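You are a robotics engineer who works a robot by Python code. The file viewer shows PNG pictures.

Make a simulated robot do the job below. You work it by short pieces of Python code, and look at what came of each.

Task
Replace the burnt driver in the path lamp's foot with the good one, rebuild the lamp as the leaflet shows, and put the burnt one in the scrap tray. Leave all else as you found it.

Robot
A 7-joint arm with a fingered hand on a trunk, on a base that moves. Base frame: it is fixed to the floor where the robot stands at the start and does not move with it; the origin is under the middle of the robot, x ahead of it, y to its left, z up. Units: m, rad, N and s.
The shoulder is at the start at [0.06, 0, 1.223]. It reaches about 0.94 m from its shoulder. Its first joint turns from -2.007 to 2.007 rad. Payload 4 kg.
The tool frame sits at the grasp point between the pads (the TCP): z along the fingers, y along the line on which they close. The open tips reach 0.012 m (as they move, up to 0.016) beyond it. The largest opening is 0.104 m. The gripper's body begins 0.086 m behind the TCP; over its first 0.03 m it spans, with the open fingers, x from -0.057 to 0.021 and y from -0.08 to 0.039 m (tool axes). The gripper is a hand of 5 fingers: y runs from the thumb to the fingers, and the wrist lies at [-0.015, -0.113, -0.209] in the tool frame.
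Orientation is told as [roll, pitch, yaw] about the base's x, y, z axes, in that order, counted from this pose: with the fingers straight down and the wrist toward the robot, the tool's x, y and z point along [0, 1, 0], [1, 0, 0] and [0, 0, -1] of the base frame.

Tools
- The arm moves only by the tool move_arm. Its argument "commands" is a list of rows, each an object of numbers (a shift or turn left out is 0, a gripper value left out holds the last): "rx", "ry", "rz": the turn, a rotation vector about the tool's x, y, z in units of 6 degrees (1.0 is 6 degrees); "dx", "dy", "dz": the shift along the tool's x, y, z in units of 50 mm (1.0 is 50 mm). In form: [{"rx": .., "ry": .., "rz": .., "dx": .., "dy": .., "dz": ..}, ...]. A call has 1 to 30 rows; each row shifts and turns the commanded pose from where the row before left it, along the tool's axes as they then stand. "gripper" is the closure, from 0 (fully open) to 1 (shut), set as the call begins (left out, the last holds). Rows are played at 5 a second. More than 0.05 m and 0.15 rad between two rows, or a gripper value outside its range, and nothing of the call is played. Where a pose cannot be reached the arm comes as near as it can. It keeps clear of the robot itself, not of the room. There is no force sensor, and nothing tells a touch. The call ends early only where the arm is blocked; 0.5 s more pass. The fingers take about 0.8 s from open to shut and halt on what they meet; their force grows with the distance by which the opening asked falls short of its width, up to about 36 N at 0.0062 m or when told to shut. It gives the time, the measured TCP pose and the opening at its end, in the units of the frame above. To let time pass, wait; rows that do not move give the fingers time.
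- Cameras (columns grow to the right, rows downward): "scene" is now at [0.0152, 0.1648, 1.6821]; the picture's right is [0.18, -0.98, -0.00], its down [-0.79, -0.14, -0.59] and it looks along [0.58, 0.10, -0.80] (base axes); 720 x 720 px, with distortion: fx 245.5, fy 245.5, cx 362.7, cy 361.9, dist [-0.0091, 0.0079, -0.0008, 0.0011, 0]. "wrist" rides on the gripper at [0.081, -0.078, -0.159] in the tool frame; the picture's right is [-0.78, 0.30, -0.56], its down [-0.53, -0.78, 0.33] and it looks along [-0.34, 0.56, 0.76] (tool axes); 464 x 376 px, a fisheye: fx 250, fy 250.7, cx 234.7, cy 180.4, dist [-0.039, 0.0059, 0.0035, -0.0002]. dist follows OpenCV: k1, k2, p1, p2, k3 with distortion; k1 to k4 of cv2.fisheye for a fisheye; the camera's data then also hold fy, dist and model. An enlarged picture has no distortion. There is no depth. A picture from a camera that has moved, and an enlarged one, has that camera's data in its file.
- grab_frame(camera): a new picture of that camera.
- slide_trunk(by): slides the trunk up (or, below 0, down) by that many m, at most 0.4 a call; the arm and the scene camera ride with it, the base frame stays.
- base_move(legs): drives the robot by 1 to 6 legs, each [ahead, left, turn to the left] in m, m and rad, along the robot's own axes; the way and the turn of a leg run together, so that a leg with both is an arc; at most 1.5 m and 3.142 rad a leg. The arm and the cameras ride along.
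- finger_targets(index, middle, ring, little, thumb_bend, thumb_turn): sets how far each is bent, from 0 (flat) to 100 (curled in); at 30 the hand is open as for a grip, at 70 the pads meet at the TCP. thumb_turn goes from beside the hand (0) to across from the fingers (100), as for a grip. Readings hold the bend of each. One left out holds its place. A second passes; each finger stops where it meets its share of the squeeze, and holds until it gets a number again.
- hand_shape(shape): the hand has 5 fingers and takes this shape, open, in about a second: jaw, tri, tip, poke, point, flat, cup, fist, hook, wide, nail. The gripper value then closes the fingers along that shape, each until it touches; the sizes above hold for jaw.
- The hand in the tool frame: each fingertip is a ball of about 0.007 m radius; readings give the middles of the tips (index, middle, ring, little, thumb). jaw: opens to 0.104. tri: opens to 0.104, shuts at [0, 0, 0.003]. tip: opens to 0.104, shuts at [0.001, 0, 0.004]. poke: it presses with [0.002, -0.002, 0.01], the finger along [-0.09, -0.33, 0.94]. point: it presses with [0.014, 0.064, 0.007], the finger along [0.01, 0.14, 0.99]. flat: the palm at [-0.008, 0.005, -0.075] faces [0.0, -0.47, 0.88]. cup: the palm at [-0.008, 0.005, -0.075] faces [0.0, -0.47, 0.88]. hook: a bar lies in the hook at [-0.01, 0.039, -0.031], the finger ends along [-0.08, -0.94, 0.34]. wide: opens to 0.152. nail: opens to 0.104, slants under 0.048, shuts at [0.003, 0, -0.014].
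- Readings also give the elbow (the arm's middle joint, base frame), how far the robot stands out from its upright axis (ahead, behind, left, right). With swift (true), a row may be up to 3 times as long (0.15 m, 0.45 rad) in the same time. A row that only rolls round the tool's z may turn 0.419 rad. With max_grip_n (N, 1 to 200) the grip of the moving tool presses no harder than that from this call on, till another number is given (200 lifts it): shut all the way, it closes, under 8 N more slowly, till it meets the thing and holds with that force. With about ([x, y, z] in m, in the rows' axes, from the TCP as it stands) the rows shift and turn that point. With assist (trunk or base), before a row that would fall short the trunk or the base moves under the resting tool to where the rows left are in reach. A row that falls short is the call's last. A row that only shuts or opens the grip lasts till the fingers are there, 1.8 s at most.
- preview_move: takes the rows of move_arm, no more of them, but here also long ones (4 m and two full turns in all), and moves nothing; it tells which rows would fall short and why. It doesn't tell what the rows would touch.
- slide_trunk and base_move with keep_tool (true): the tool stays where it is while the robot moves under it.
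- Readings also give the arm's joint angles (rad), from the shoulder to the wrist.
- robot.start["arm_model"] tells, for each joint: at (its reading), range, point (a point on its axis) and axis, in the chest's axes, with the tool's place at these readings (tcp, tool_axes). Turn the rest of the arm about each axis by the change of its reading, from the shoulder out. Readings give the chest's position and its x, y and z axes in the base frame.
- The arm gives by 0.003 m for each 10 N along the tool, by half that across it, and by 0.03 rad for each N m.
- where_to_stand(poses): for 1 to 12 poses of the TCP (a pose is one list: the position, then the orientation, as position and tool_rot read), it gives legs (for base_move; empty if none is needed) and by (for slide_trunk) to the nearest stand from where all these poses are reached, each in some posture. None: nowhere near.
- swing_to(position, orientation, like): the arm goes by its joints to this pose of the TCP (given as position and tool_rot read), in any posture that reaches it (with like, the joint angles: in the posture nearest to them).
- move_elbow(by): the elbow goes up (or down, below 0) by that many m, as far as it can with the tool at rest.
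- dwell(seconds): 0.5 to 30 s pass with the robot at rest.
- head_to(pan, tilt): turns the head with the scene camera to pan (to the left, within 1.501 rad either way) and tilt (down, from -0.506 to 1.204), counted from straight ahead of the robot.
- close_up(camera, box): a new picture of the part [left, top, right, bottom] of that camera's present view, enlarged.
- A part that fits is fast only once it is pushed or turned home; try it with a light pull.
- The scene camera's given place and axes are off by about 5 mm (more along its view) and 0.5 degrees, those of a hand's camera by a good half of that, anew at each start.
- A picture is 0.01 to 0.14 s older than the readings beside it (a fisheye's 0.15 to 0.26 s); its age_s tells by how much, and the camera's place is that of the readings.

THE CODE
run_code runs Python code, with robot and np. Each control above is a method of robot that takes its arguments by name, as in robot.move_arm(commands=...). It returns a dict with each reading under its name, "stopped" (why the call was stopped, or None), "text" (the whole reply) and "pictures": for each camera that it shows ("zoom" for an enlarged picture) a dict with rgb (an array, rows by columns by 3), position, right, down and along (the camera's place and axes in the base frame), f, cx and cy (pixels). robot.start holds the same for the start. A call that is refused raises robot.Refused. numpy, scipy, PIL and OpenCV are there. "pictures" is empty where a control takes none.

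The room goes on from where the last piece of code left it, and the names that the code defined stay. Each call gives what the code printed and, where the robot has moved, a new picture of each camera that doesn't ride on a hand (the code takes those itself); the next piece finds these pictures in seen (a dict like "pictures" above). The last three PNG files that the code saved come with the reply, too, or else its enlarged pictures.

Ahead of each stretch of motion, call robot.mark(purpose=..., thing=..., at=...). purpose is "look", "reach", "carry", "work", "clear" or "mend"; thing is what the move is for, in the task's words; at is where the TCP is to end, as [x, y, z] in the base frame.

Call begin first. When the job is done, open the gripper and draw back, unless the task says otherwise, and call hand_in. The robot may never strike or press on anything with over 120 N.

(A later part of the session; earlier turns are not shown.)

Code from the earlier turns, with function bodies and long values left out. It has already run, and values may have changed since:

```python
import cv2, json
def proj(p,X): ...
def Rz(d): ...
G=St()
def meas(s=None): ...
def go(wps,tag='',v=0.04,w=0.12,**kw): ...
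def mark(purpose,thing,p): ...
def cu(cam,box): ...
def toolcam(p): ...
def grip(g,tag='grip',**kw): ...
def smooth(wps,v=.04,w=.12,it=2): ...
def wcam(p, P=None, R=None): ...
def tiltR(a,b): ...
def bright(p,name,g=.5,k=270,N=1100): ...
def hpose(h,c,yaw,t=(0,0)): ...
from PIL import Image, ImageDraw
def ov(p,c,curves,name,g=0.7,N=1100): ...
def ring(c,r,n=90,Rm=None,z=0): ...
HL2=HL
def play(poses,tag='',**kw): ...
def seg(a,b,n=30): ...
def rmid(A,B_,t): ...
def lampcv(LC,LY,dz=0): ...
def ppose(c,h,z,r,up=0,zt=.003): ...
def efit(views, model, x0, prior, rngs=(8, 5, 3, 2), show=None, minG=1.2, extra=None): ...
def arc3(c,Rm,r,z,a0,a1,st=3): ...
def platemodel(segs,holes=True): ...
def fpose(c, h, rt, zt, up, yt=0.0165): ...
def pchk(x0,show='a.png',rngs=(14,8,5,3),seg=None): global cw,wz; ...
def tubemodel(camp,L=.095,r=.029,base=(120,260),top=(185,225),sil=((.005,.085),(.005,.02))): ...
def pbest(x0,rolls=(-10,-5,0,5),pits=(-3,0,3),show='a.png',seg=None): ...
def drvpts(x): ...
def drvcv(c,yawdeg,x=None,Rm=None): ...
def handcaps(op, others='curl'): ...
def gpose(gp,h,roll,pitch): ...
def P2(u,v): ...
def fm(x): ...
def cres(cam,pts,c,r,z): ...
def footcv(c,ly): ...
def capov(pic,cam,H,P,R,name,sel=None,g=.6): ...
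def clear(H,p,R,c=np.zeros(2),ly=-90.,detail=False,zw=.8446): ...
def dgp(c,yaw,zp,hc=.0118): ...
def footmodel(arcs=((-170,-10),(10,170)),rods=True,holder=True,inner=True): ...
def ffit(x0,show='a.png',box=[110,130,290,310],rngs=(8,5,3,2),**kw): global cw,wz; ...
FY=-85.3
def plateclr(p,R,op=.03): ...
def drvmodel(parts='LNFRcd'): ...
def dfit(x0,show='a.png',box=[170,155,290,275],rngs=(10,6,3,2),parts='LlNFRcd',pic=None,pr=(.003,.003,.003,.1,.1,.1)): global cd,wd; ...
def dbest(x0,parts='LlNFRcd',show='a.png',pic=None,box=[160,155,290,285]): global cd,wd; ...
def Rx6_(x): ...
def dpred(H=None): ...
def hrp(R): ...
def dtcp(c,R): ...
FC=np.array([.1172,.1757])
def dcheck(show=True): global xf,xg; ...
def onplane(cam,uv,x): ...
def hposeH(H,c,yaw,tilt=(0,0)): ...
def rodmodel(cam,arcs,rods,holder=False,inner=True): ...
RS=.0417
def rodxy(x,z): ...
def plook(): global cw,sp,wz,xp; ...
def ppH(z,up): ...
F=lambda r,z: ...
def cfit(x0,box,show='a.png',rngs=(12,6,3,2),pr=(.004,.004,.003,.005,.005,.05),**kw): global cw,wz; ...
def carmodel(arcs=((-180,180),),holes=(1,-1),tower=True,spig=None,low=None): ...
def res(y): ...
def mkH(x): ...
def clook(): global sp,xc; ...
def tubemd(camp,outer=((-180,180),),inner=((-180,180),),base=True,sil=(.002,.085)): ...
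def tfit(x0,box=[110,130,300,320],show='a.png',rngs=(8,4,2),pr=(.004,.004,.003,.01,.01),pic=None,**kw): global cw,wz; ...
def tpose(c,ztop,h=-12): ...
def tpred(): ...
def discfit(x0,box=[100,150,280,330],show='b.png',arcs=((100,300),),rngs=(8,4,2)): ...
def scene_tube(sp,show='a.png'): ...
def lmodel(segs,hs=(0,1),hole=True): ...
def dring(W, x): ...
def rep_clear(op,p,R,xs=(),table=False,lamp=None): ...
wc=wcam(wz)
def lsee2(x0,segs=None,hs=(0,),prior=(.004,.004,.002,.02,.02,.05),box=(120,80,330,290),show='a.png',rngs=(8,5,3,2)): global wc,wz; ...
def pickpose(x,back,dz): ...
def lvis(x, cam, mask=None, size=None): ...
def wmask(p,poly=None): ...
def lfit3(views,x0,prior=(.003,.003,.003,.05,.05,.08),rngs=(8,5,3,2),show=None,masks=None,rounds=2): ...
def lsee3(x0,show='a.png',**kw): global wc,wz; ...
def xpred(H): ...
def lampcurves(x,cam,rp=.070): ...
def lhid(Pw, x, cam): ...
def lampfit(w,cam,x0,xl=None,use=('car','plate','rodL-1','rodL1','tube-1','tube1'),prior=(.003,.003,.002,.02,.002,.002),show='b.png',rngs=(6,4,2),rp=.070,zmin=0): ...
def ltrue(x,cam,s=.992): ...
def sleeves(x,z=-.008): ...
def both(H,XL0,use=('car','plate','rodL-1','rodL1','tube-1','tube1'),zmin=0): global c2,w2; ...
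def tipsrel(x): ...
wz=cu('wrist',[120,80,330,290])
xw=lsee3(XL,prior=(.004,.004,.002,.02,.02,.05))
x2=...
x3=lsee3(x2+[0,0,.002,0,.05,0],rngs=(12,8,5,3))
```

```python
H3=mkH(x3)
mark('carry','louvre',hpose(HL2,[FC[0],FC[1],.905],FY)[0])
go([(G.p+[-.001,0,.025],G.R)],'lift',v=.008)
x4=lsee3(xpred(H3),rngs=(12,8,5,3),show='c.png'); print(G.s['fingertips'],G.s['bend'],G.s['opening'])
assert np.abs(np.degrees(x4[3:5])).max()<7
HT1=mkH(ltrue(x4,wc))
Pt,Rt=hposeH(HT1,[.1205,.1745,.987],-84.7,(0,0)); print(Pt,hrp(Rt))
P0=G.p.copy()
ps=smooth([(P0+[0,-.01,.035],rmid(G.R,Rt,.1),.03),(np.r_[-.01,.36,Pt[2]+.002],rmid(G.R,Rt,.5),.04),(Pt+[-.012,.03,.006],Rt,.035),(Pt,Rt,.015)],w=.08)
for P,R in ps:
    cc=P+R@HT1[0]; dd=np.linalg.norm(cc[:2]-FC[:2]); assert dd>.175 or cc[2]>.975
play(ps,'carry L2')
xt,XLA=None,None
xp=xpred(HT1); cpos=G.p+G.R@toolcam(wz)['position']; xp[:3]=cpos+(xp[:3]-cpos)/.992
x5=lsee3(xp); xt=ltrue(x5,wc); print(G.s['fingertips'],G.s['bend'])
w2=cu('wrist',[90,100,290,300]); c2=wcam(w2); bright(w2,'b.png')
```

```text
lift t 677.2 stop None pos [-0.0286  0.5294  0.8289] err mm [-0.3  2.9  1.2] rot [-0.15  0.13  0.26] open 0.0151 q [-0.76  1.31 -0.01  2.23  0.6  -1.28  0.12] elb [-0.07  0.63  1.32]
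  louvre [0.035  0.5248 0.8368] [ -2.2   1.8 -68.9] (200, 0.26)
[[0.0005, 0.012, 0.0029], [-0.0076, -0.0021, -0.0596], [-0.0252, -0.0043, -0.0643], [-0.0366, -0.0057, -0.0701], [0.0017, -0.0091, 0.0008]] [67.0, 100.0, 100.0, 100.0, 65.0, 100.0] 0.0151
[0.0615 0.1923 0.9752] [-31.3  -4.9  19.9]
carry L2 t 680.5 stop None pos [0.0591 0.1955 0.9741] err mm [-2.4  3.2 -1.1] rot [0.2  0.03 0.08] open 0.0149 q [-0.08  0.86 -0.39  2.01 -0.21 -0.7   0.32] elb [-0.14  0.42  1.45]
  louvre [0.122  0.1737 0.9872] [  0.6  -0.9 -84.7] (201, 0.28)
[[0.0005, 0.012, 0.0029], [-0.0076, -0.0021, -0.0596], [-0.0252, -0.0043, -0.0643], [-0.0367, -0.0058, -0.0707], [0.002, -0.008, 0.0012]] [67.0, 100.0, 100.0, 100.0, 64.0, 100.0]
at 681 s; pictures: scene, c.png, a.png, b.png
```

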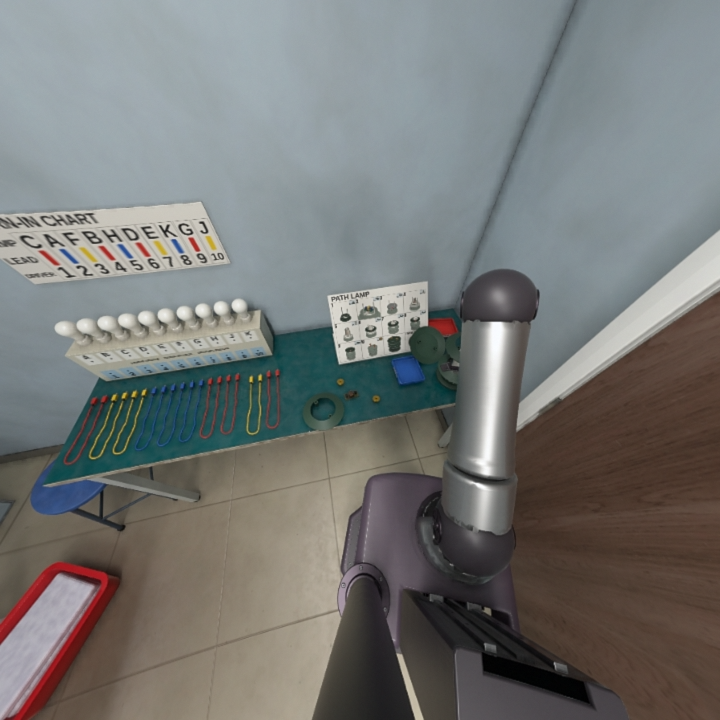

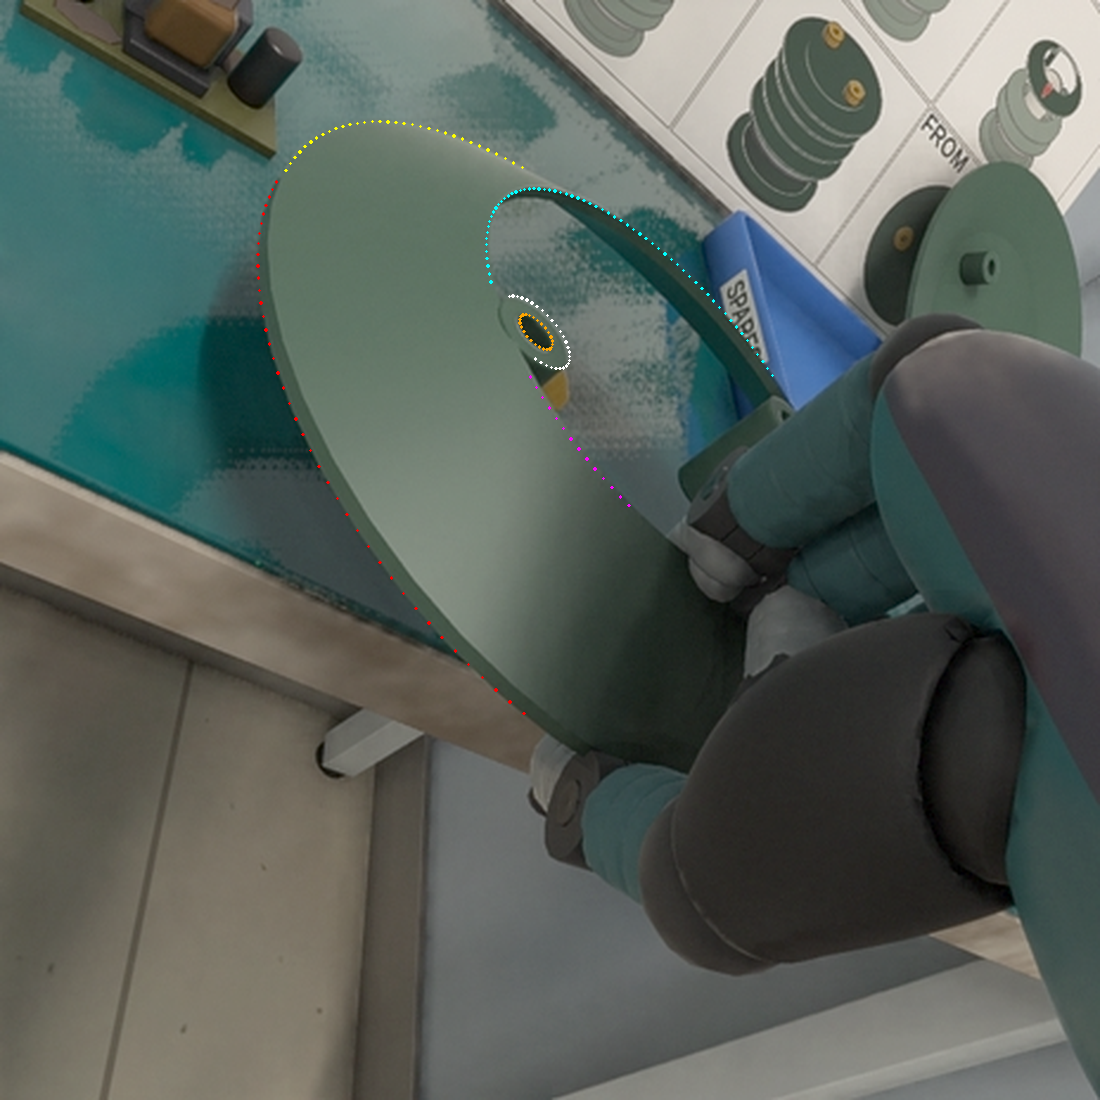

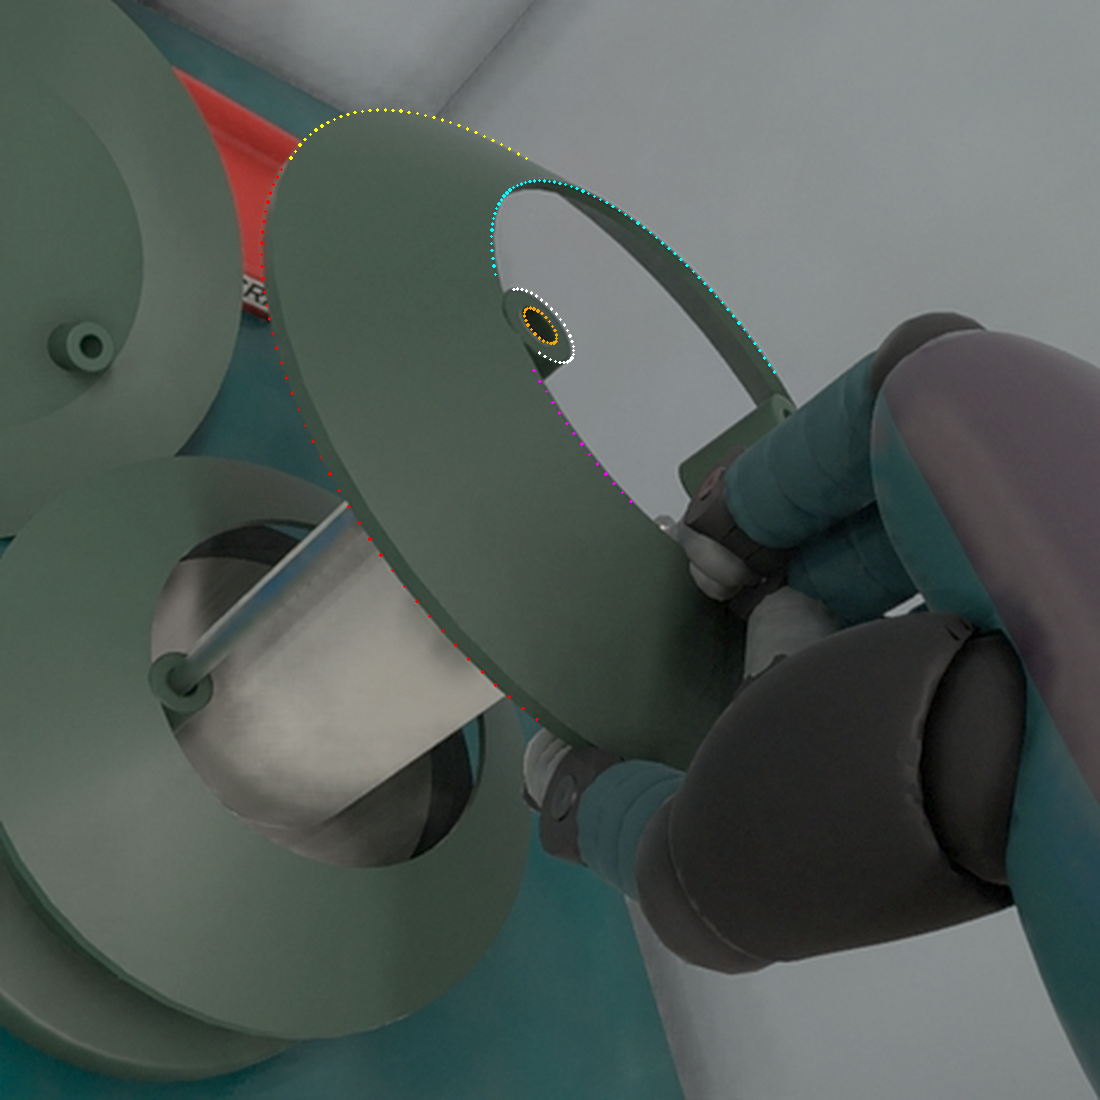

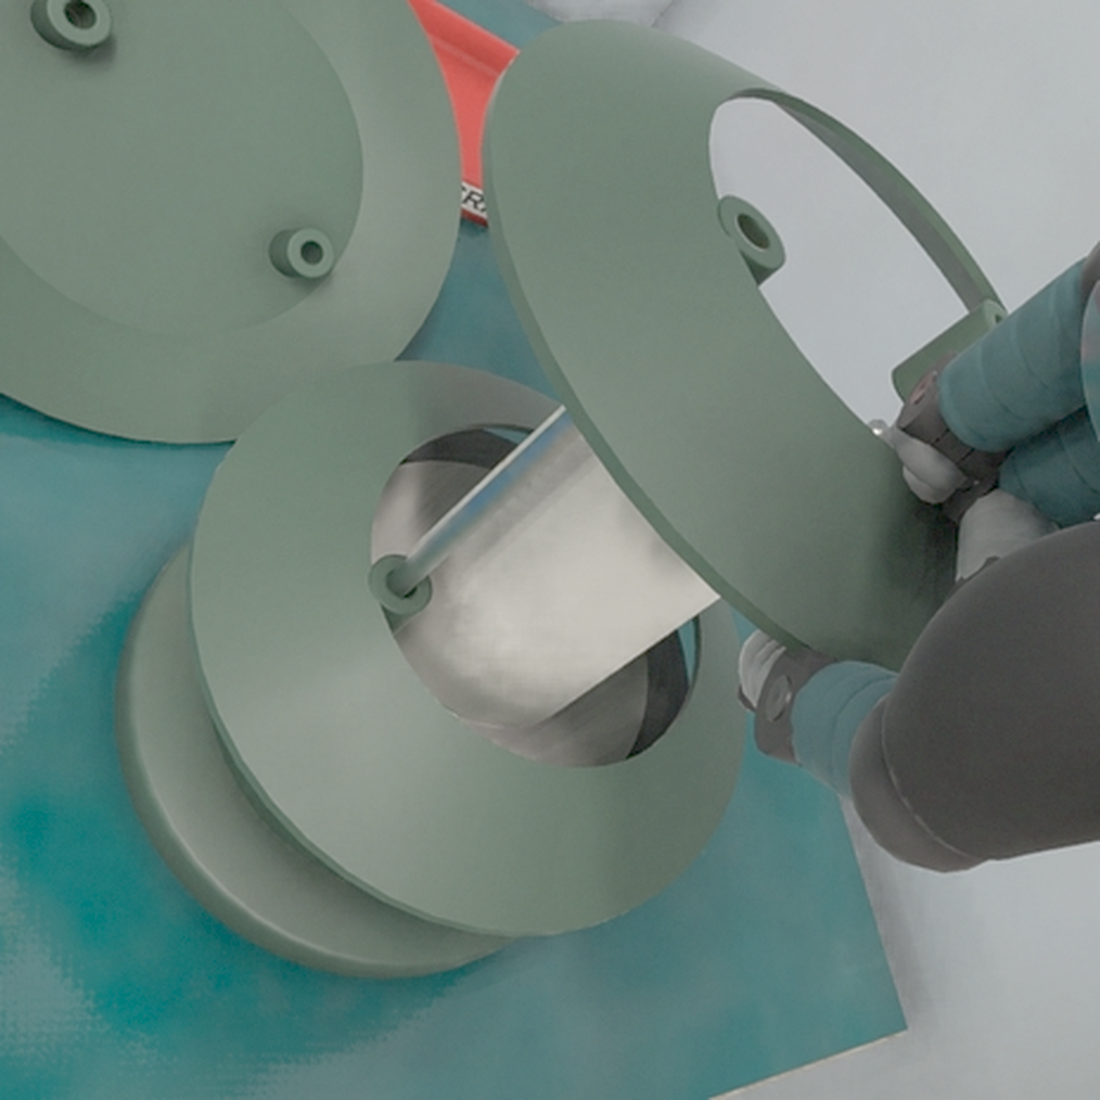

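```python
def seatfit(x0,xheld,show='b.png',box=(90,100,290,300)):
    global w2,c2
    w2=cu('wrist',list(box)); c2=wcam(w2); cp=np.array(c2['position'])
    polys=[cv2.convexHull(proj(c2,np.r_[ring(xheld[:3],.083,Rm=tiltR(xheld[3],xheld[4])),ring(xheld[:3]+[0,0,.02],.05)]).astype(np.float32))]
    polys.append(cv2.convexHull(proj(c2,np.r_[ring([x0[0],x0[1],x0[2]+.02],.031),ring([x0[0],x0[1],.95],.031)]).astype(np.float32)))
    s=w2['rgb'].shape[1]/1100
    polys.append((np.array([[715,620],[1100,500],[1100,1100],[840,900],[715,730]])*s).astype(np.float32))
    def mk(a,b): return any(cv2.pointPolygonTest(P,(float(a),float(b)),False)>=0 for P in polys)
    x=lfit3([(w2,c2)],x0,masks=[mk],prior=(.003,.003,.002,.01,.01,.03),rngs=(8,5,3,2),show=[show]); return x
def rodover(xt,name='a.png',boxL=(150,150,220,220),boxR=(235,160,265,190),XR=None):
    sl=sleeves(xt); Rm=tiltR(xt[3],xt[4])@Rz(np.degrees(xt[5])); ims=[]
    for k,box in enumerate((boxL,boxR)):
        w=cu('wrist',list(box)); cc=wcam(w); cp=np.array(cc['position']); a=np.r_[sl[k][:2],.88]; b=np.r_[sl[k][:2],.9635]
        n=np.cross([0,0,1],a-cp); n/=np.linalg.norm(n); sg=(-1,1)[k]
        ov(w,cc,[seg(a+.0025*n,b+.0025*n,60),seg(a-.0025*n,b-.0025*n,60),ring([sg*RS,0,-.008],.0073,n=40)@Rm.T+xt[:3],ring([sg*RS,0,.0205],.0036,n=20)@Rm.T+xt[:3],ring(b,.0016,n=10)],'t%d.png'%k,g=.45,N=800)
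        ims.append(Image.open('t%d.png'%k))
    im=Image.new('RGB',(1600,800)); im.paste(ims[0],(0,0)); im.paste(ims[1],(800,0)); im.save(name)
xs=seatfit(np.r_[.122,.172,.8595,0,0,np.radians(-85)],x5); xs_t=ltrue(xs,c2); print('seated true',xs_t[:3],'held true',xt[:3])
print(np.round((np.array(sleeves(xt))-np.array(sleeves(xs_t,.0205)))*1e3,1))
rodover(xt)
```

```text
louvre [0.1205 0.1695 0.8609] [ -0.1  -0.2 -84.9] (256, 0.23)
seated true [0.1195 0.1709 0.8628] held true [0.121 0.175 0.988]
[[ 1.6  4.1 97.3]
 [ 1.9  4.2 96.3]]
at 681 s; pictures: t0.png, t1.png, a.png
```

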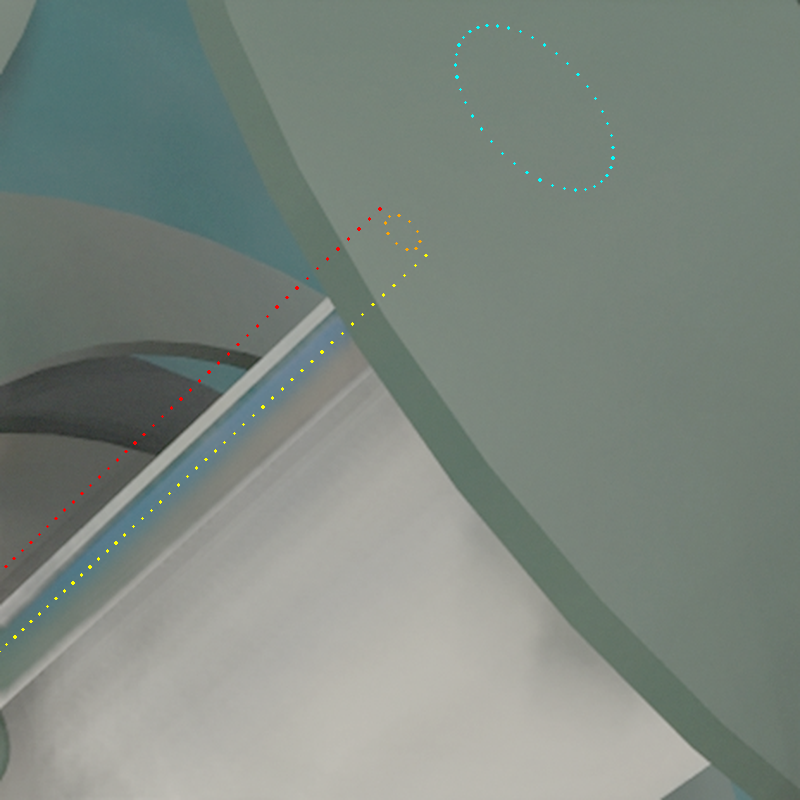

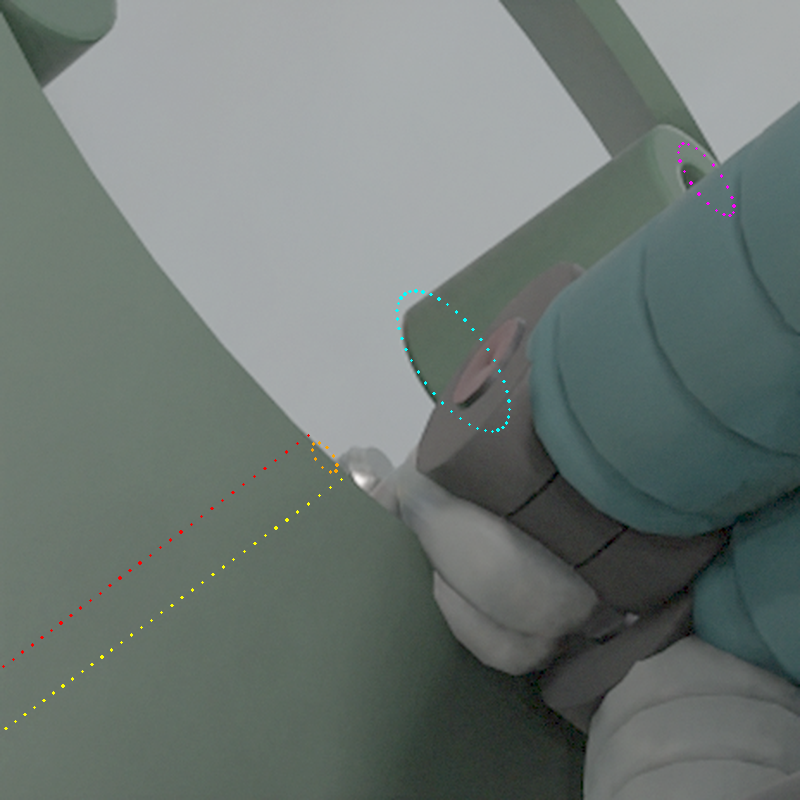

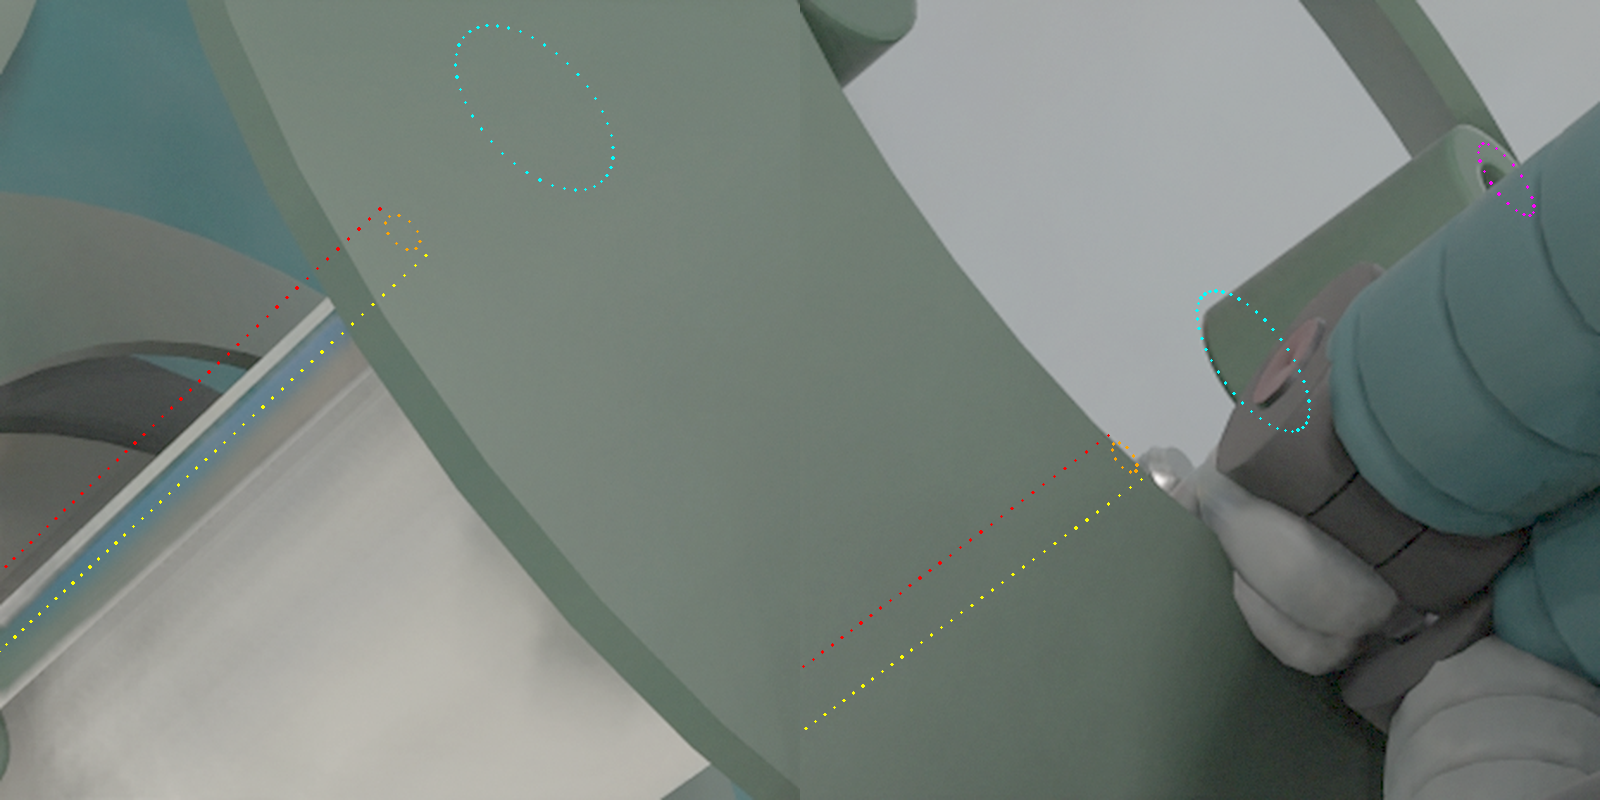

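```python
def heldsee(H,show='c.png',**kw):
    xp=xpred(H); cpos=G.p+G.R@toolcam(wz)['position']; xp[:3]=cpos+(xp[:3]-cpos)/.992
    x=lsee3(xp,show=show,prior=(.002,.002,.002,.03,.03,.04),**kw); xt=ltrue(x,wc); print('  held true',np.round(xt[:3],4),G.s['fingertips'][0],G.s['fingertips'][4]); return x,xt
import os
def rodover(xt,name='a.png',boxL=(150,150,220,220),boxR=(235,160,265,190)):
    sl=sleeves(xt); Rm=tiltR(xt[3],xt[4])@Rz(np.degrees(xt[5])); ims=[]
    for k,box in enumerate((boxL,boxR)):
        w=cu('wrist',list(box)); cc=wcam(w); cp=np.array(cc['position']); a=np.r_[sl[k][:2],.88]; b=np.r_[sl[k][:2],.9635]
        n=np.cross([0,0,1],a-cp); n/=np.linalg.norm(n); sg=(-1,1)[k]
        ov(w,cc,[seg(a+.0025*n,b+.0025*n,60),seg(a-.0025*n,b-.0025*n,60),ring([sg*RS,0,-.008],.0073,n=40)@Rm.T+xt[:3],ring([sg*RS,0,.0205],.0036,n=20)@Rm.T+xt[:3],ring(b,.0016,n=10)],name,g=.45,N=800)
        ims.append(Image.open(name).copy())
    im=Image.new('RGB',(1600,800)); im.paste(ims[0],(0,0)); im.paste(ims[1],(800,0)); im.save(name)
HT1=mkH(xt); tgt=np.array([.1205,.1708]); YW=-84.0
go([hposeH(HT1,[*tgt,.9765],YW)],'align',v=.005)
x5,xt=heldsee(HT1,rngs=(6,4,2))
xs=seatfit(xs,x5); xs_t=ltrue(xs,c2)
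print(np.round((np.array(sleeves(xt))-np.array(sleeves(xs_t,.0205)))*1e3,1))
rodover(xt)
```

```text
align t 681.6 stop None pos [0.0609 0.1894 0.9646] err mm [0.3 2.1 0.2] rot [ 0.25 -0.11 -0.16] open 0.0149 q [-0.06  0.88 -0.39  1.98 -0.22 -0.7   0.32] elb [-0.13  0.42  1.44]
  louvre [0.1215 0.1696 0.9757] [  0.2  -0.1 -83.9] (202, 0.27)
  held true [0.1205 0.1709 0.9766] [0.0005, 0.012, 0.0029] [0.002, -0.008, 0.0012]
  louvre [0.118  0.1719 0.8589] [ -0.1  -0.2 -89.7] (236, 0.24)
[[-0.7 -2.5 87.7]
 [ 7.7 -2.  87.2]]
at 682 s; pictures: scene, c.png, b.png, a.png
```

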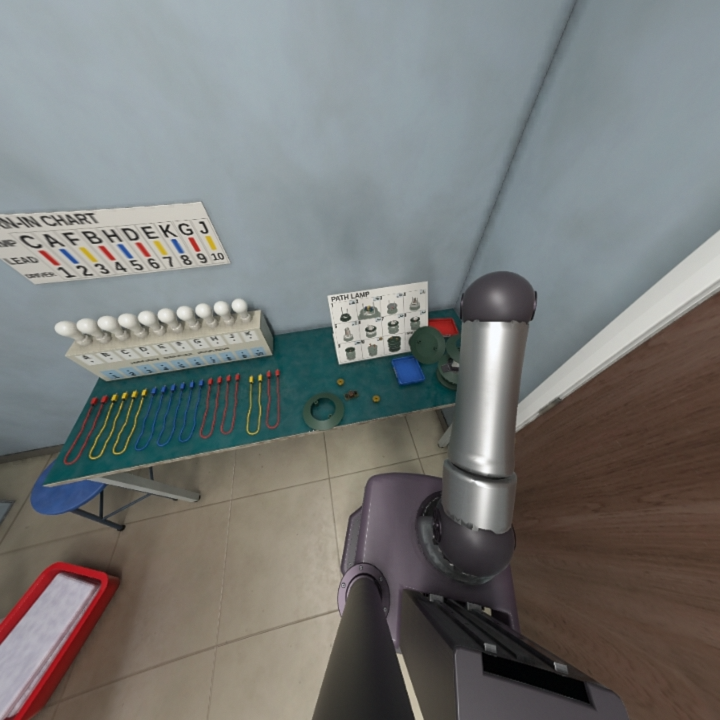

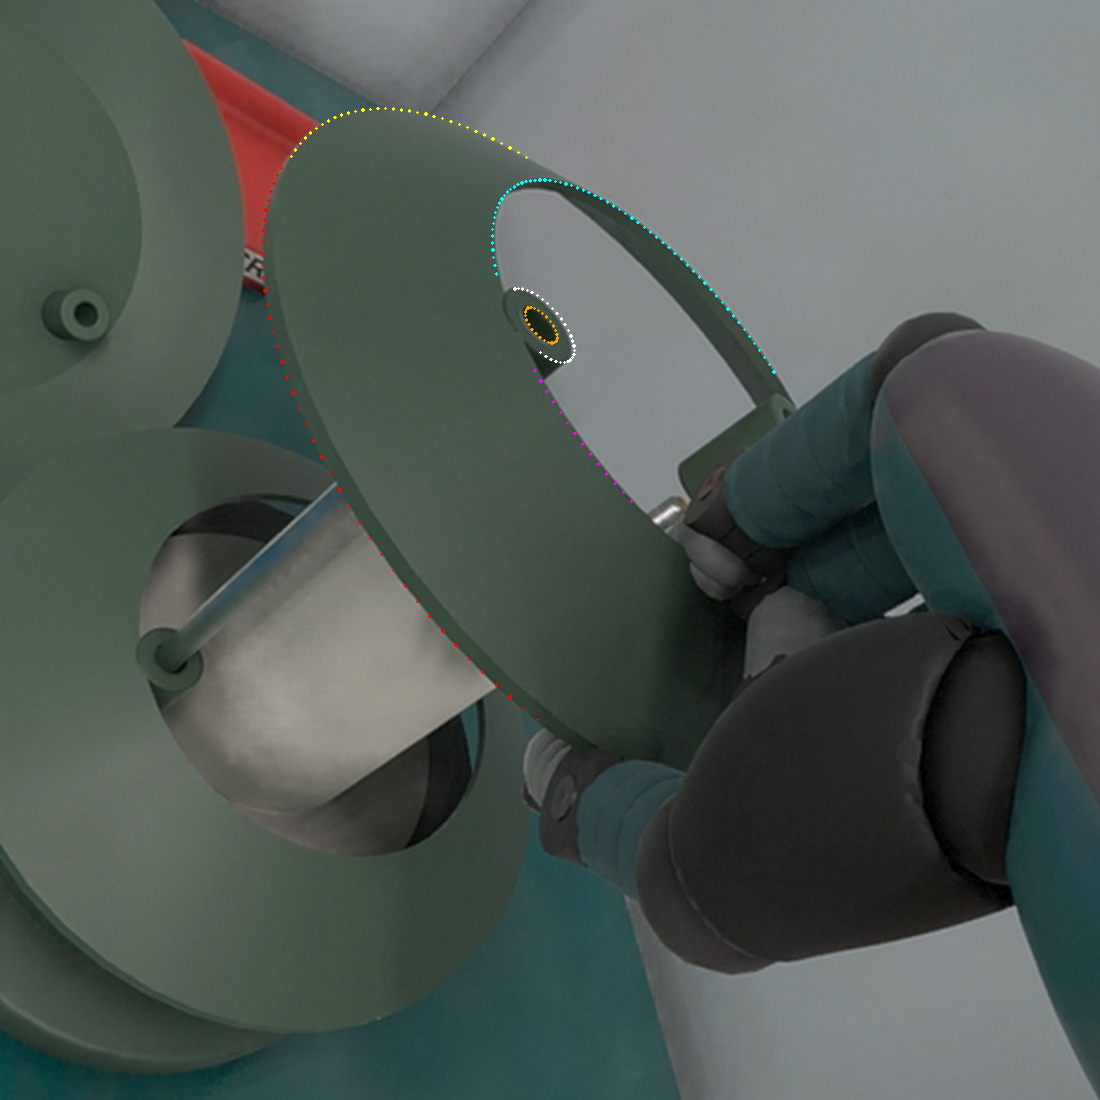

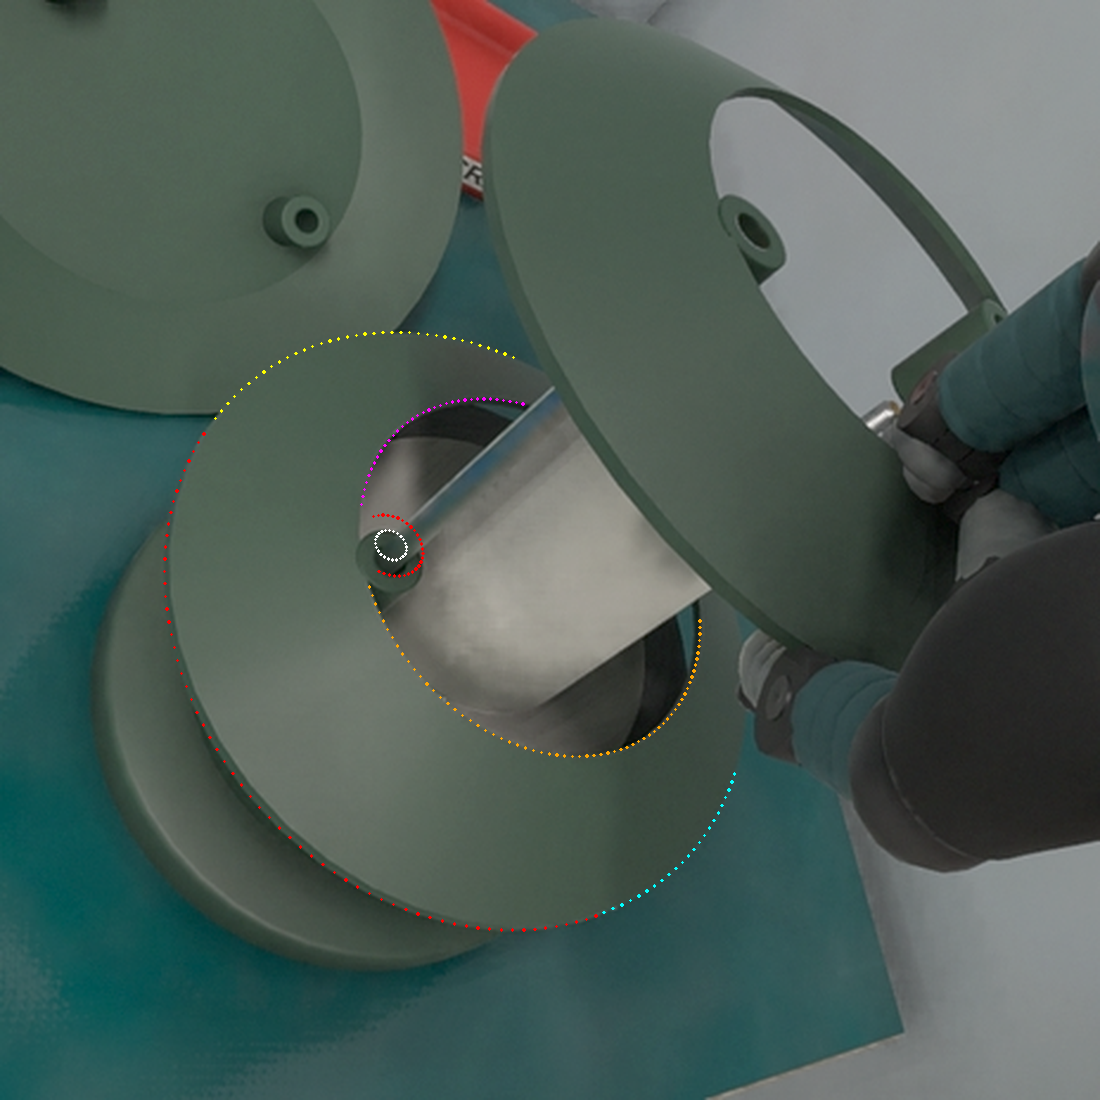

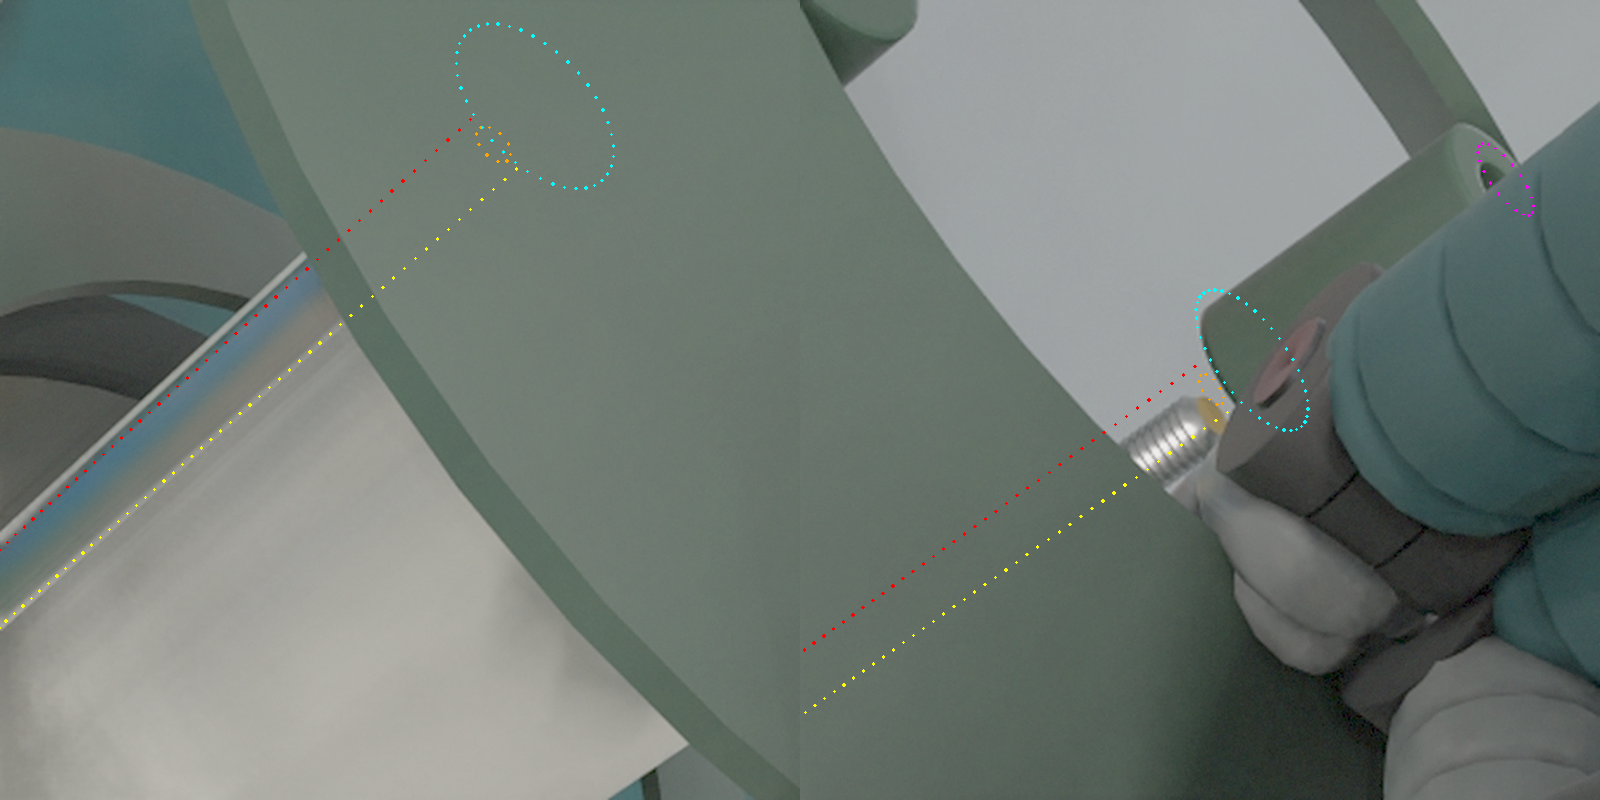

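```python
HT1=mkH(xt); e0=meas()[0]-G.p
tgt=xt[:2]+[-.0017,.0021]; YW=np.degrees(xt[5])-.4
go([hposeH(HT1,[*tgt,xt[2]-.001],YW)],'align',v=.003)
e1=meas()[0]-G.p; print('hyst',np.round((e1-e0)*1e3,1))
x5,xt=heldsee(HT1,rngs=(4,3,2))
xs[5]=np.radians(-85); xs=seatfit(xs-np.r_[e1-e0,0,0,0],x5); xs_t=ltrue(xs,c2)
print(np.round((np.array(sleeves(xt))-np.array(sleeves(xs_t,.0205)))*1e3,1))
rodover(xt)
```

```text
align t 682.4 stop None pos [0.0595 0.1906 0.9634] err mm [ 0.6  0.8 -0.1] rot [-0.01  0.02  0.3 ] open 0.0149 q [-0.08  0.89 -0.4   1.99 -0.21 -0.71  0.3 ] elb [-0.13  0.42  1.44]
hyst [ 0.2 -1.3 -0.3]
  louvre [0.1201 0.1717 0.9747] [  0.1  -0.1 -84.2] (200, 0.27)
  held true [0.1191 0.173  0.9755] [0.0005, 0.012, 0.0029] [0.002, -0.008, 0.0012]
  louvre [0.1178 0.1742 0.8602] [ -0.1  -0.3 -85.1] (250, 0.25)
[[ 1.7 -2.6 85.2]
 [ 3.1 -2.5 84.9]]
at 682 s; pictures: scene, c.png, b.png, a.png
```

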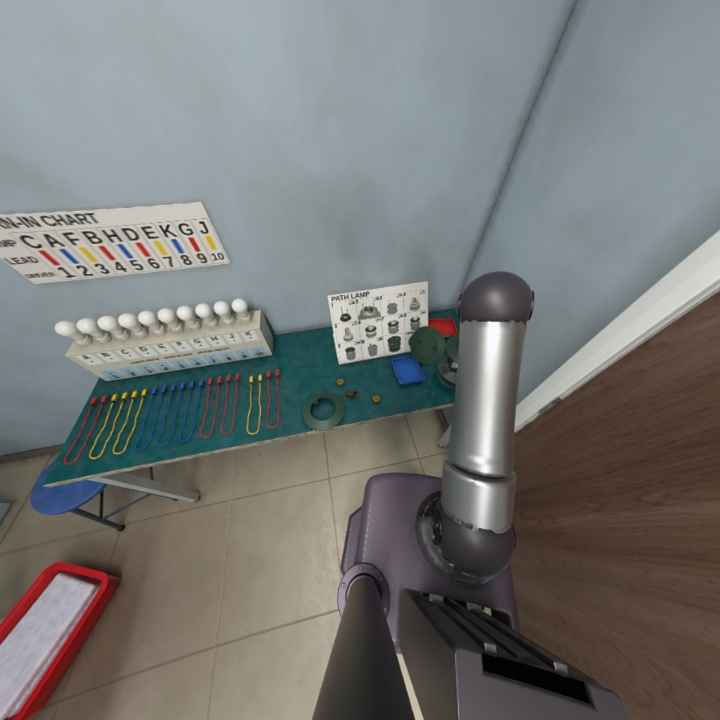

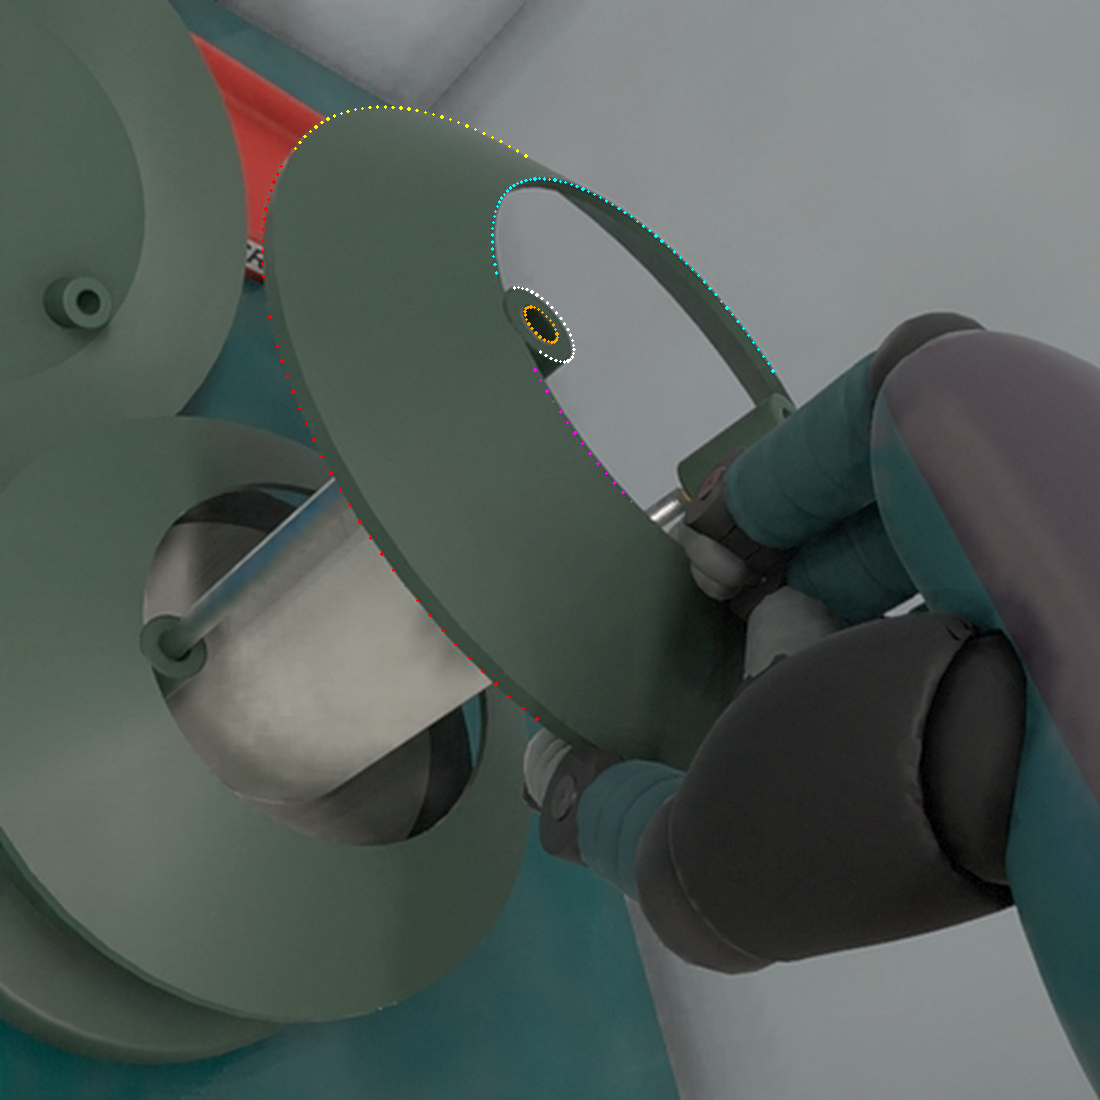

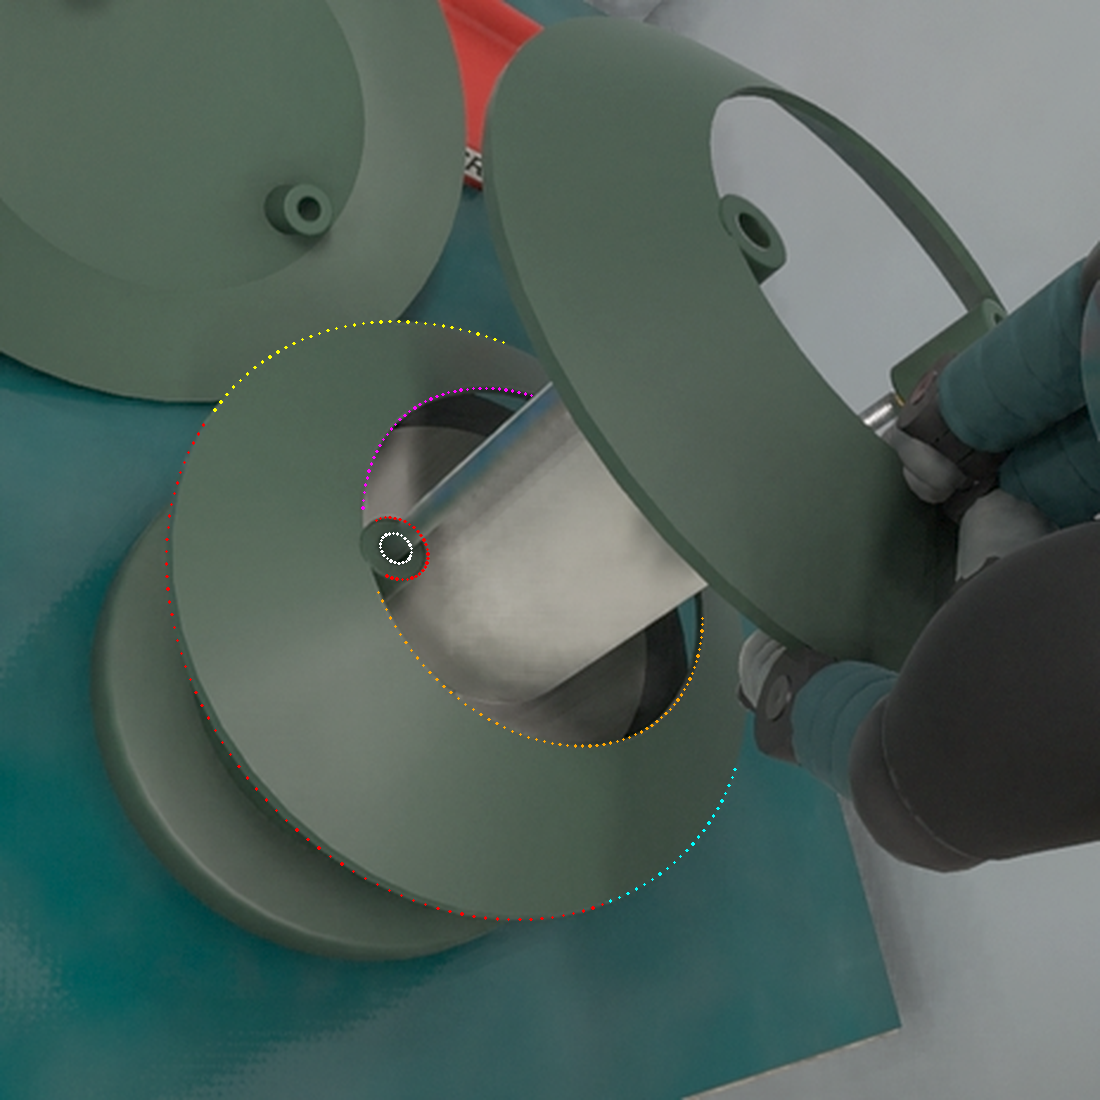

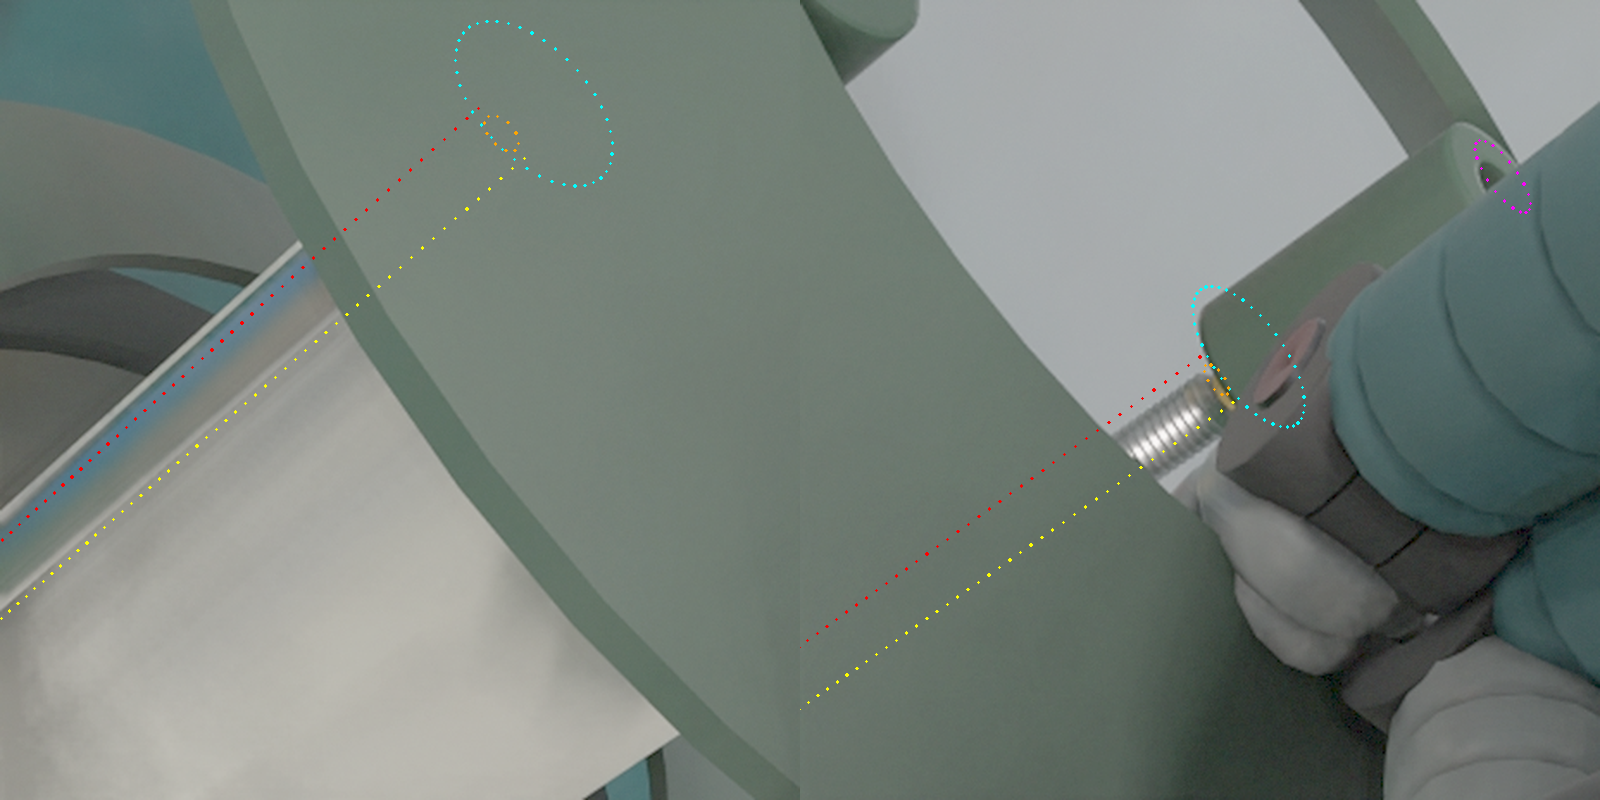

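```python
P0=G.p.copy()
go([(P0+[-.0003,.0013,-.001],G.R,.001),(P0+[-.0003,.0013,-.012],G.R,.0017)],'thread')
x5,xt=heldsee(HT1,rngs=(8,5,3,2),show='a.png')
```

```text
thread t 684.7 stop None pos [0.0583 0.1903 0.9521] err mm [-0.4 -0.8  0.6] rot [-0.01  0.02  0.3 ] open 0.015 q [-0.07  0.92 -0.39  1.98 -0.19 -0.73  0.3 ] elb [-0.12  0.42  1.43]
  louvre [0.1197 0.1737 0.9637] [ -0.   -0.5 -83.4] (202, 0.25)
  held true [0.1187 0.175  0.9645] [0.0005, 0.012, 0.0029] [0.0013, -0.0083, 0.0008]
at 685 s; pictures: scene, a.png
```

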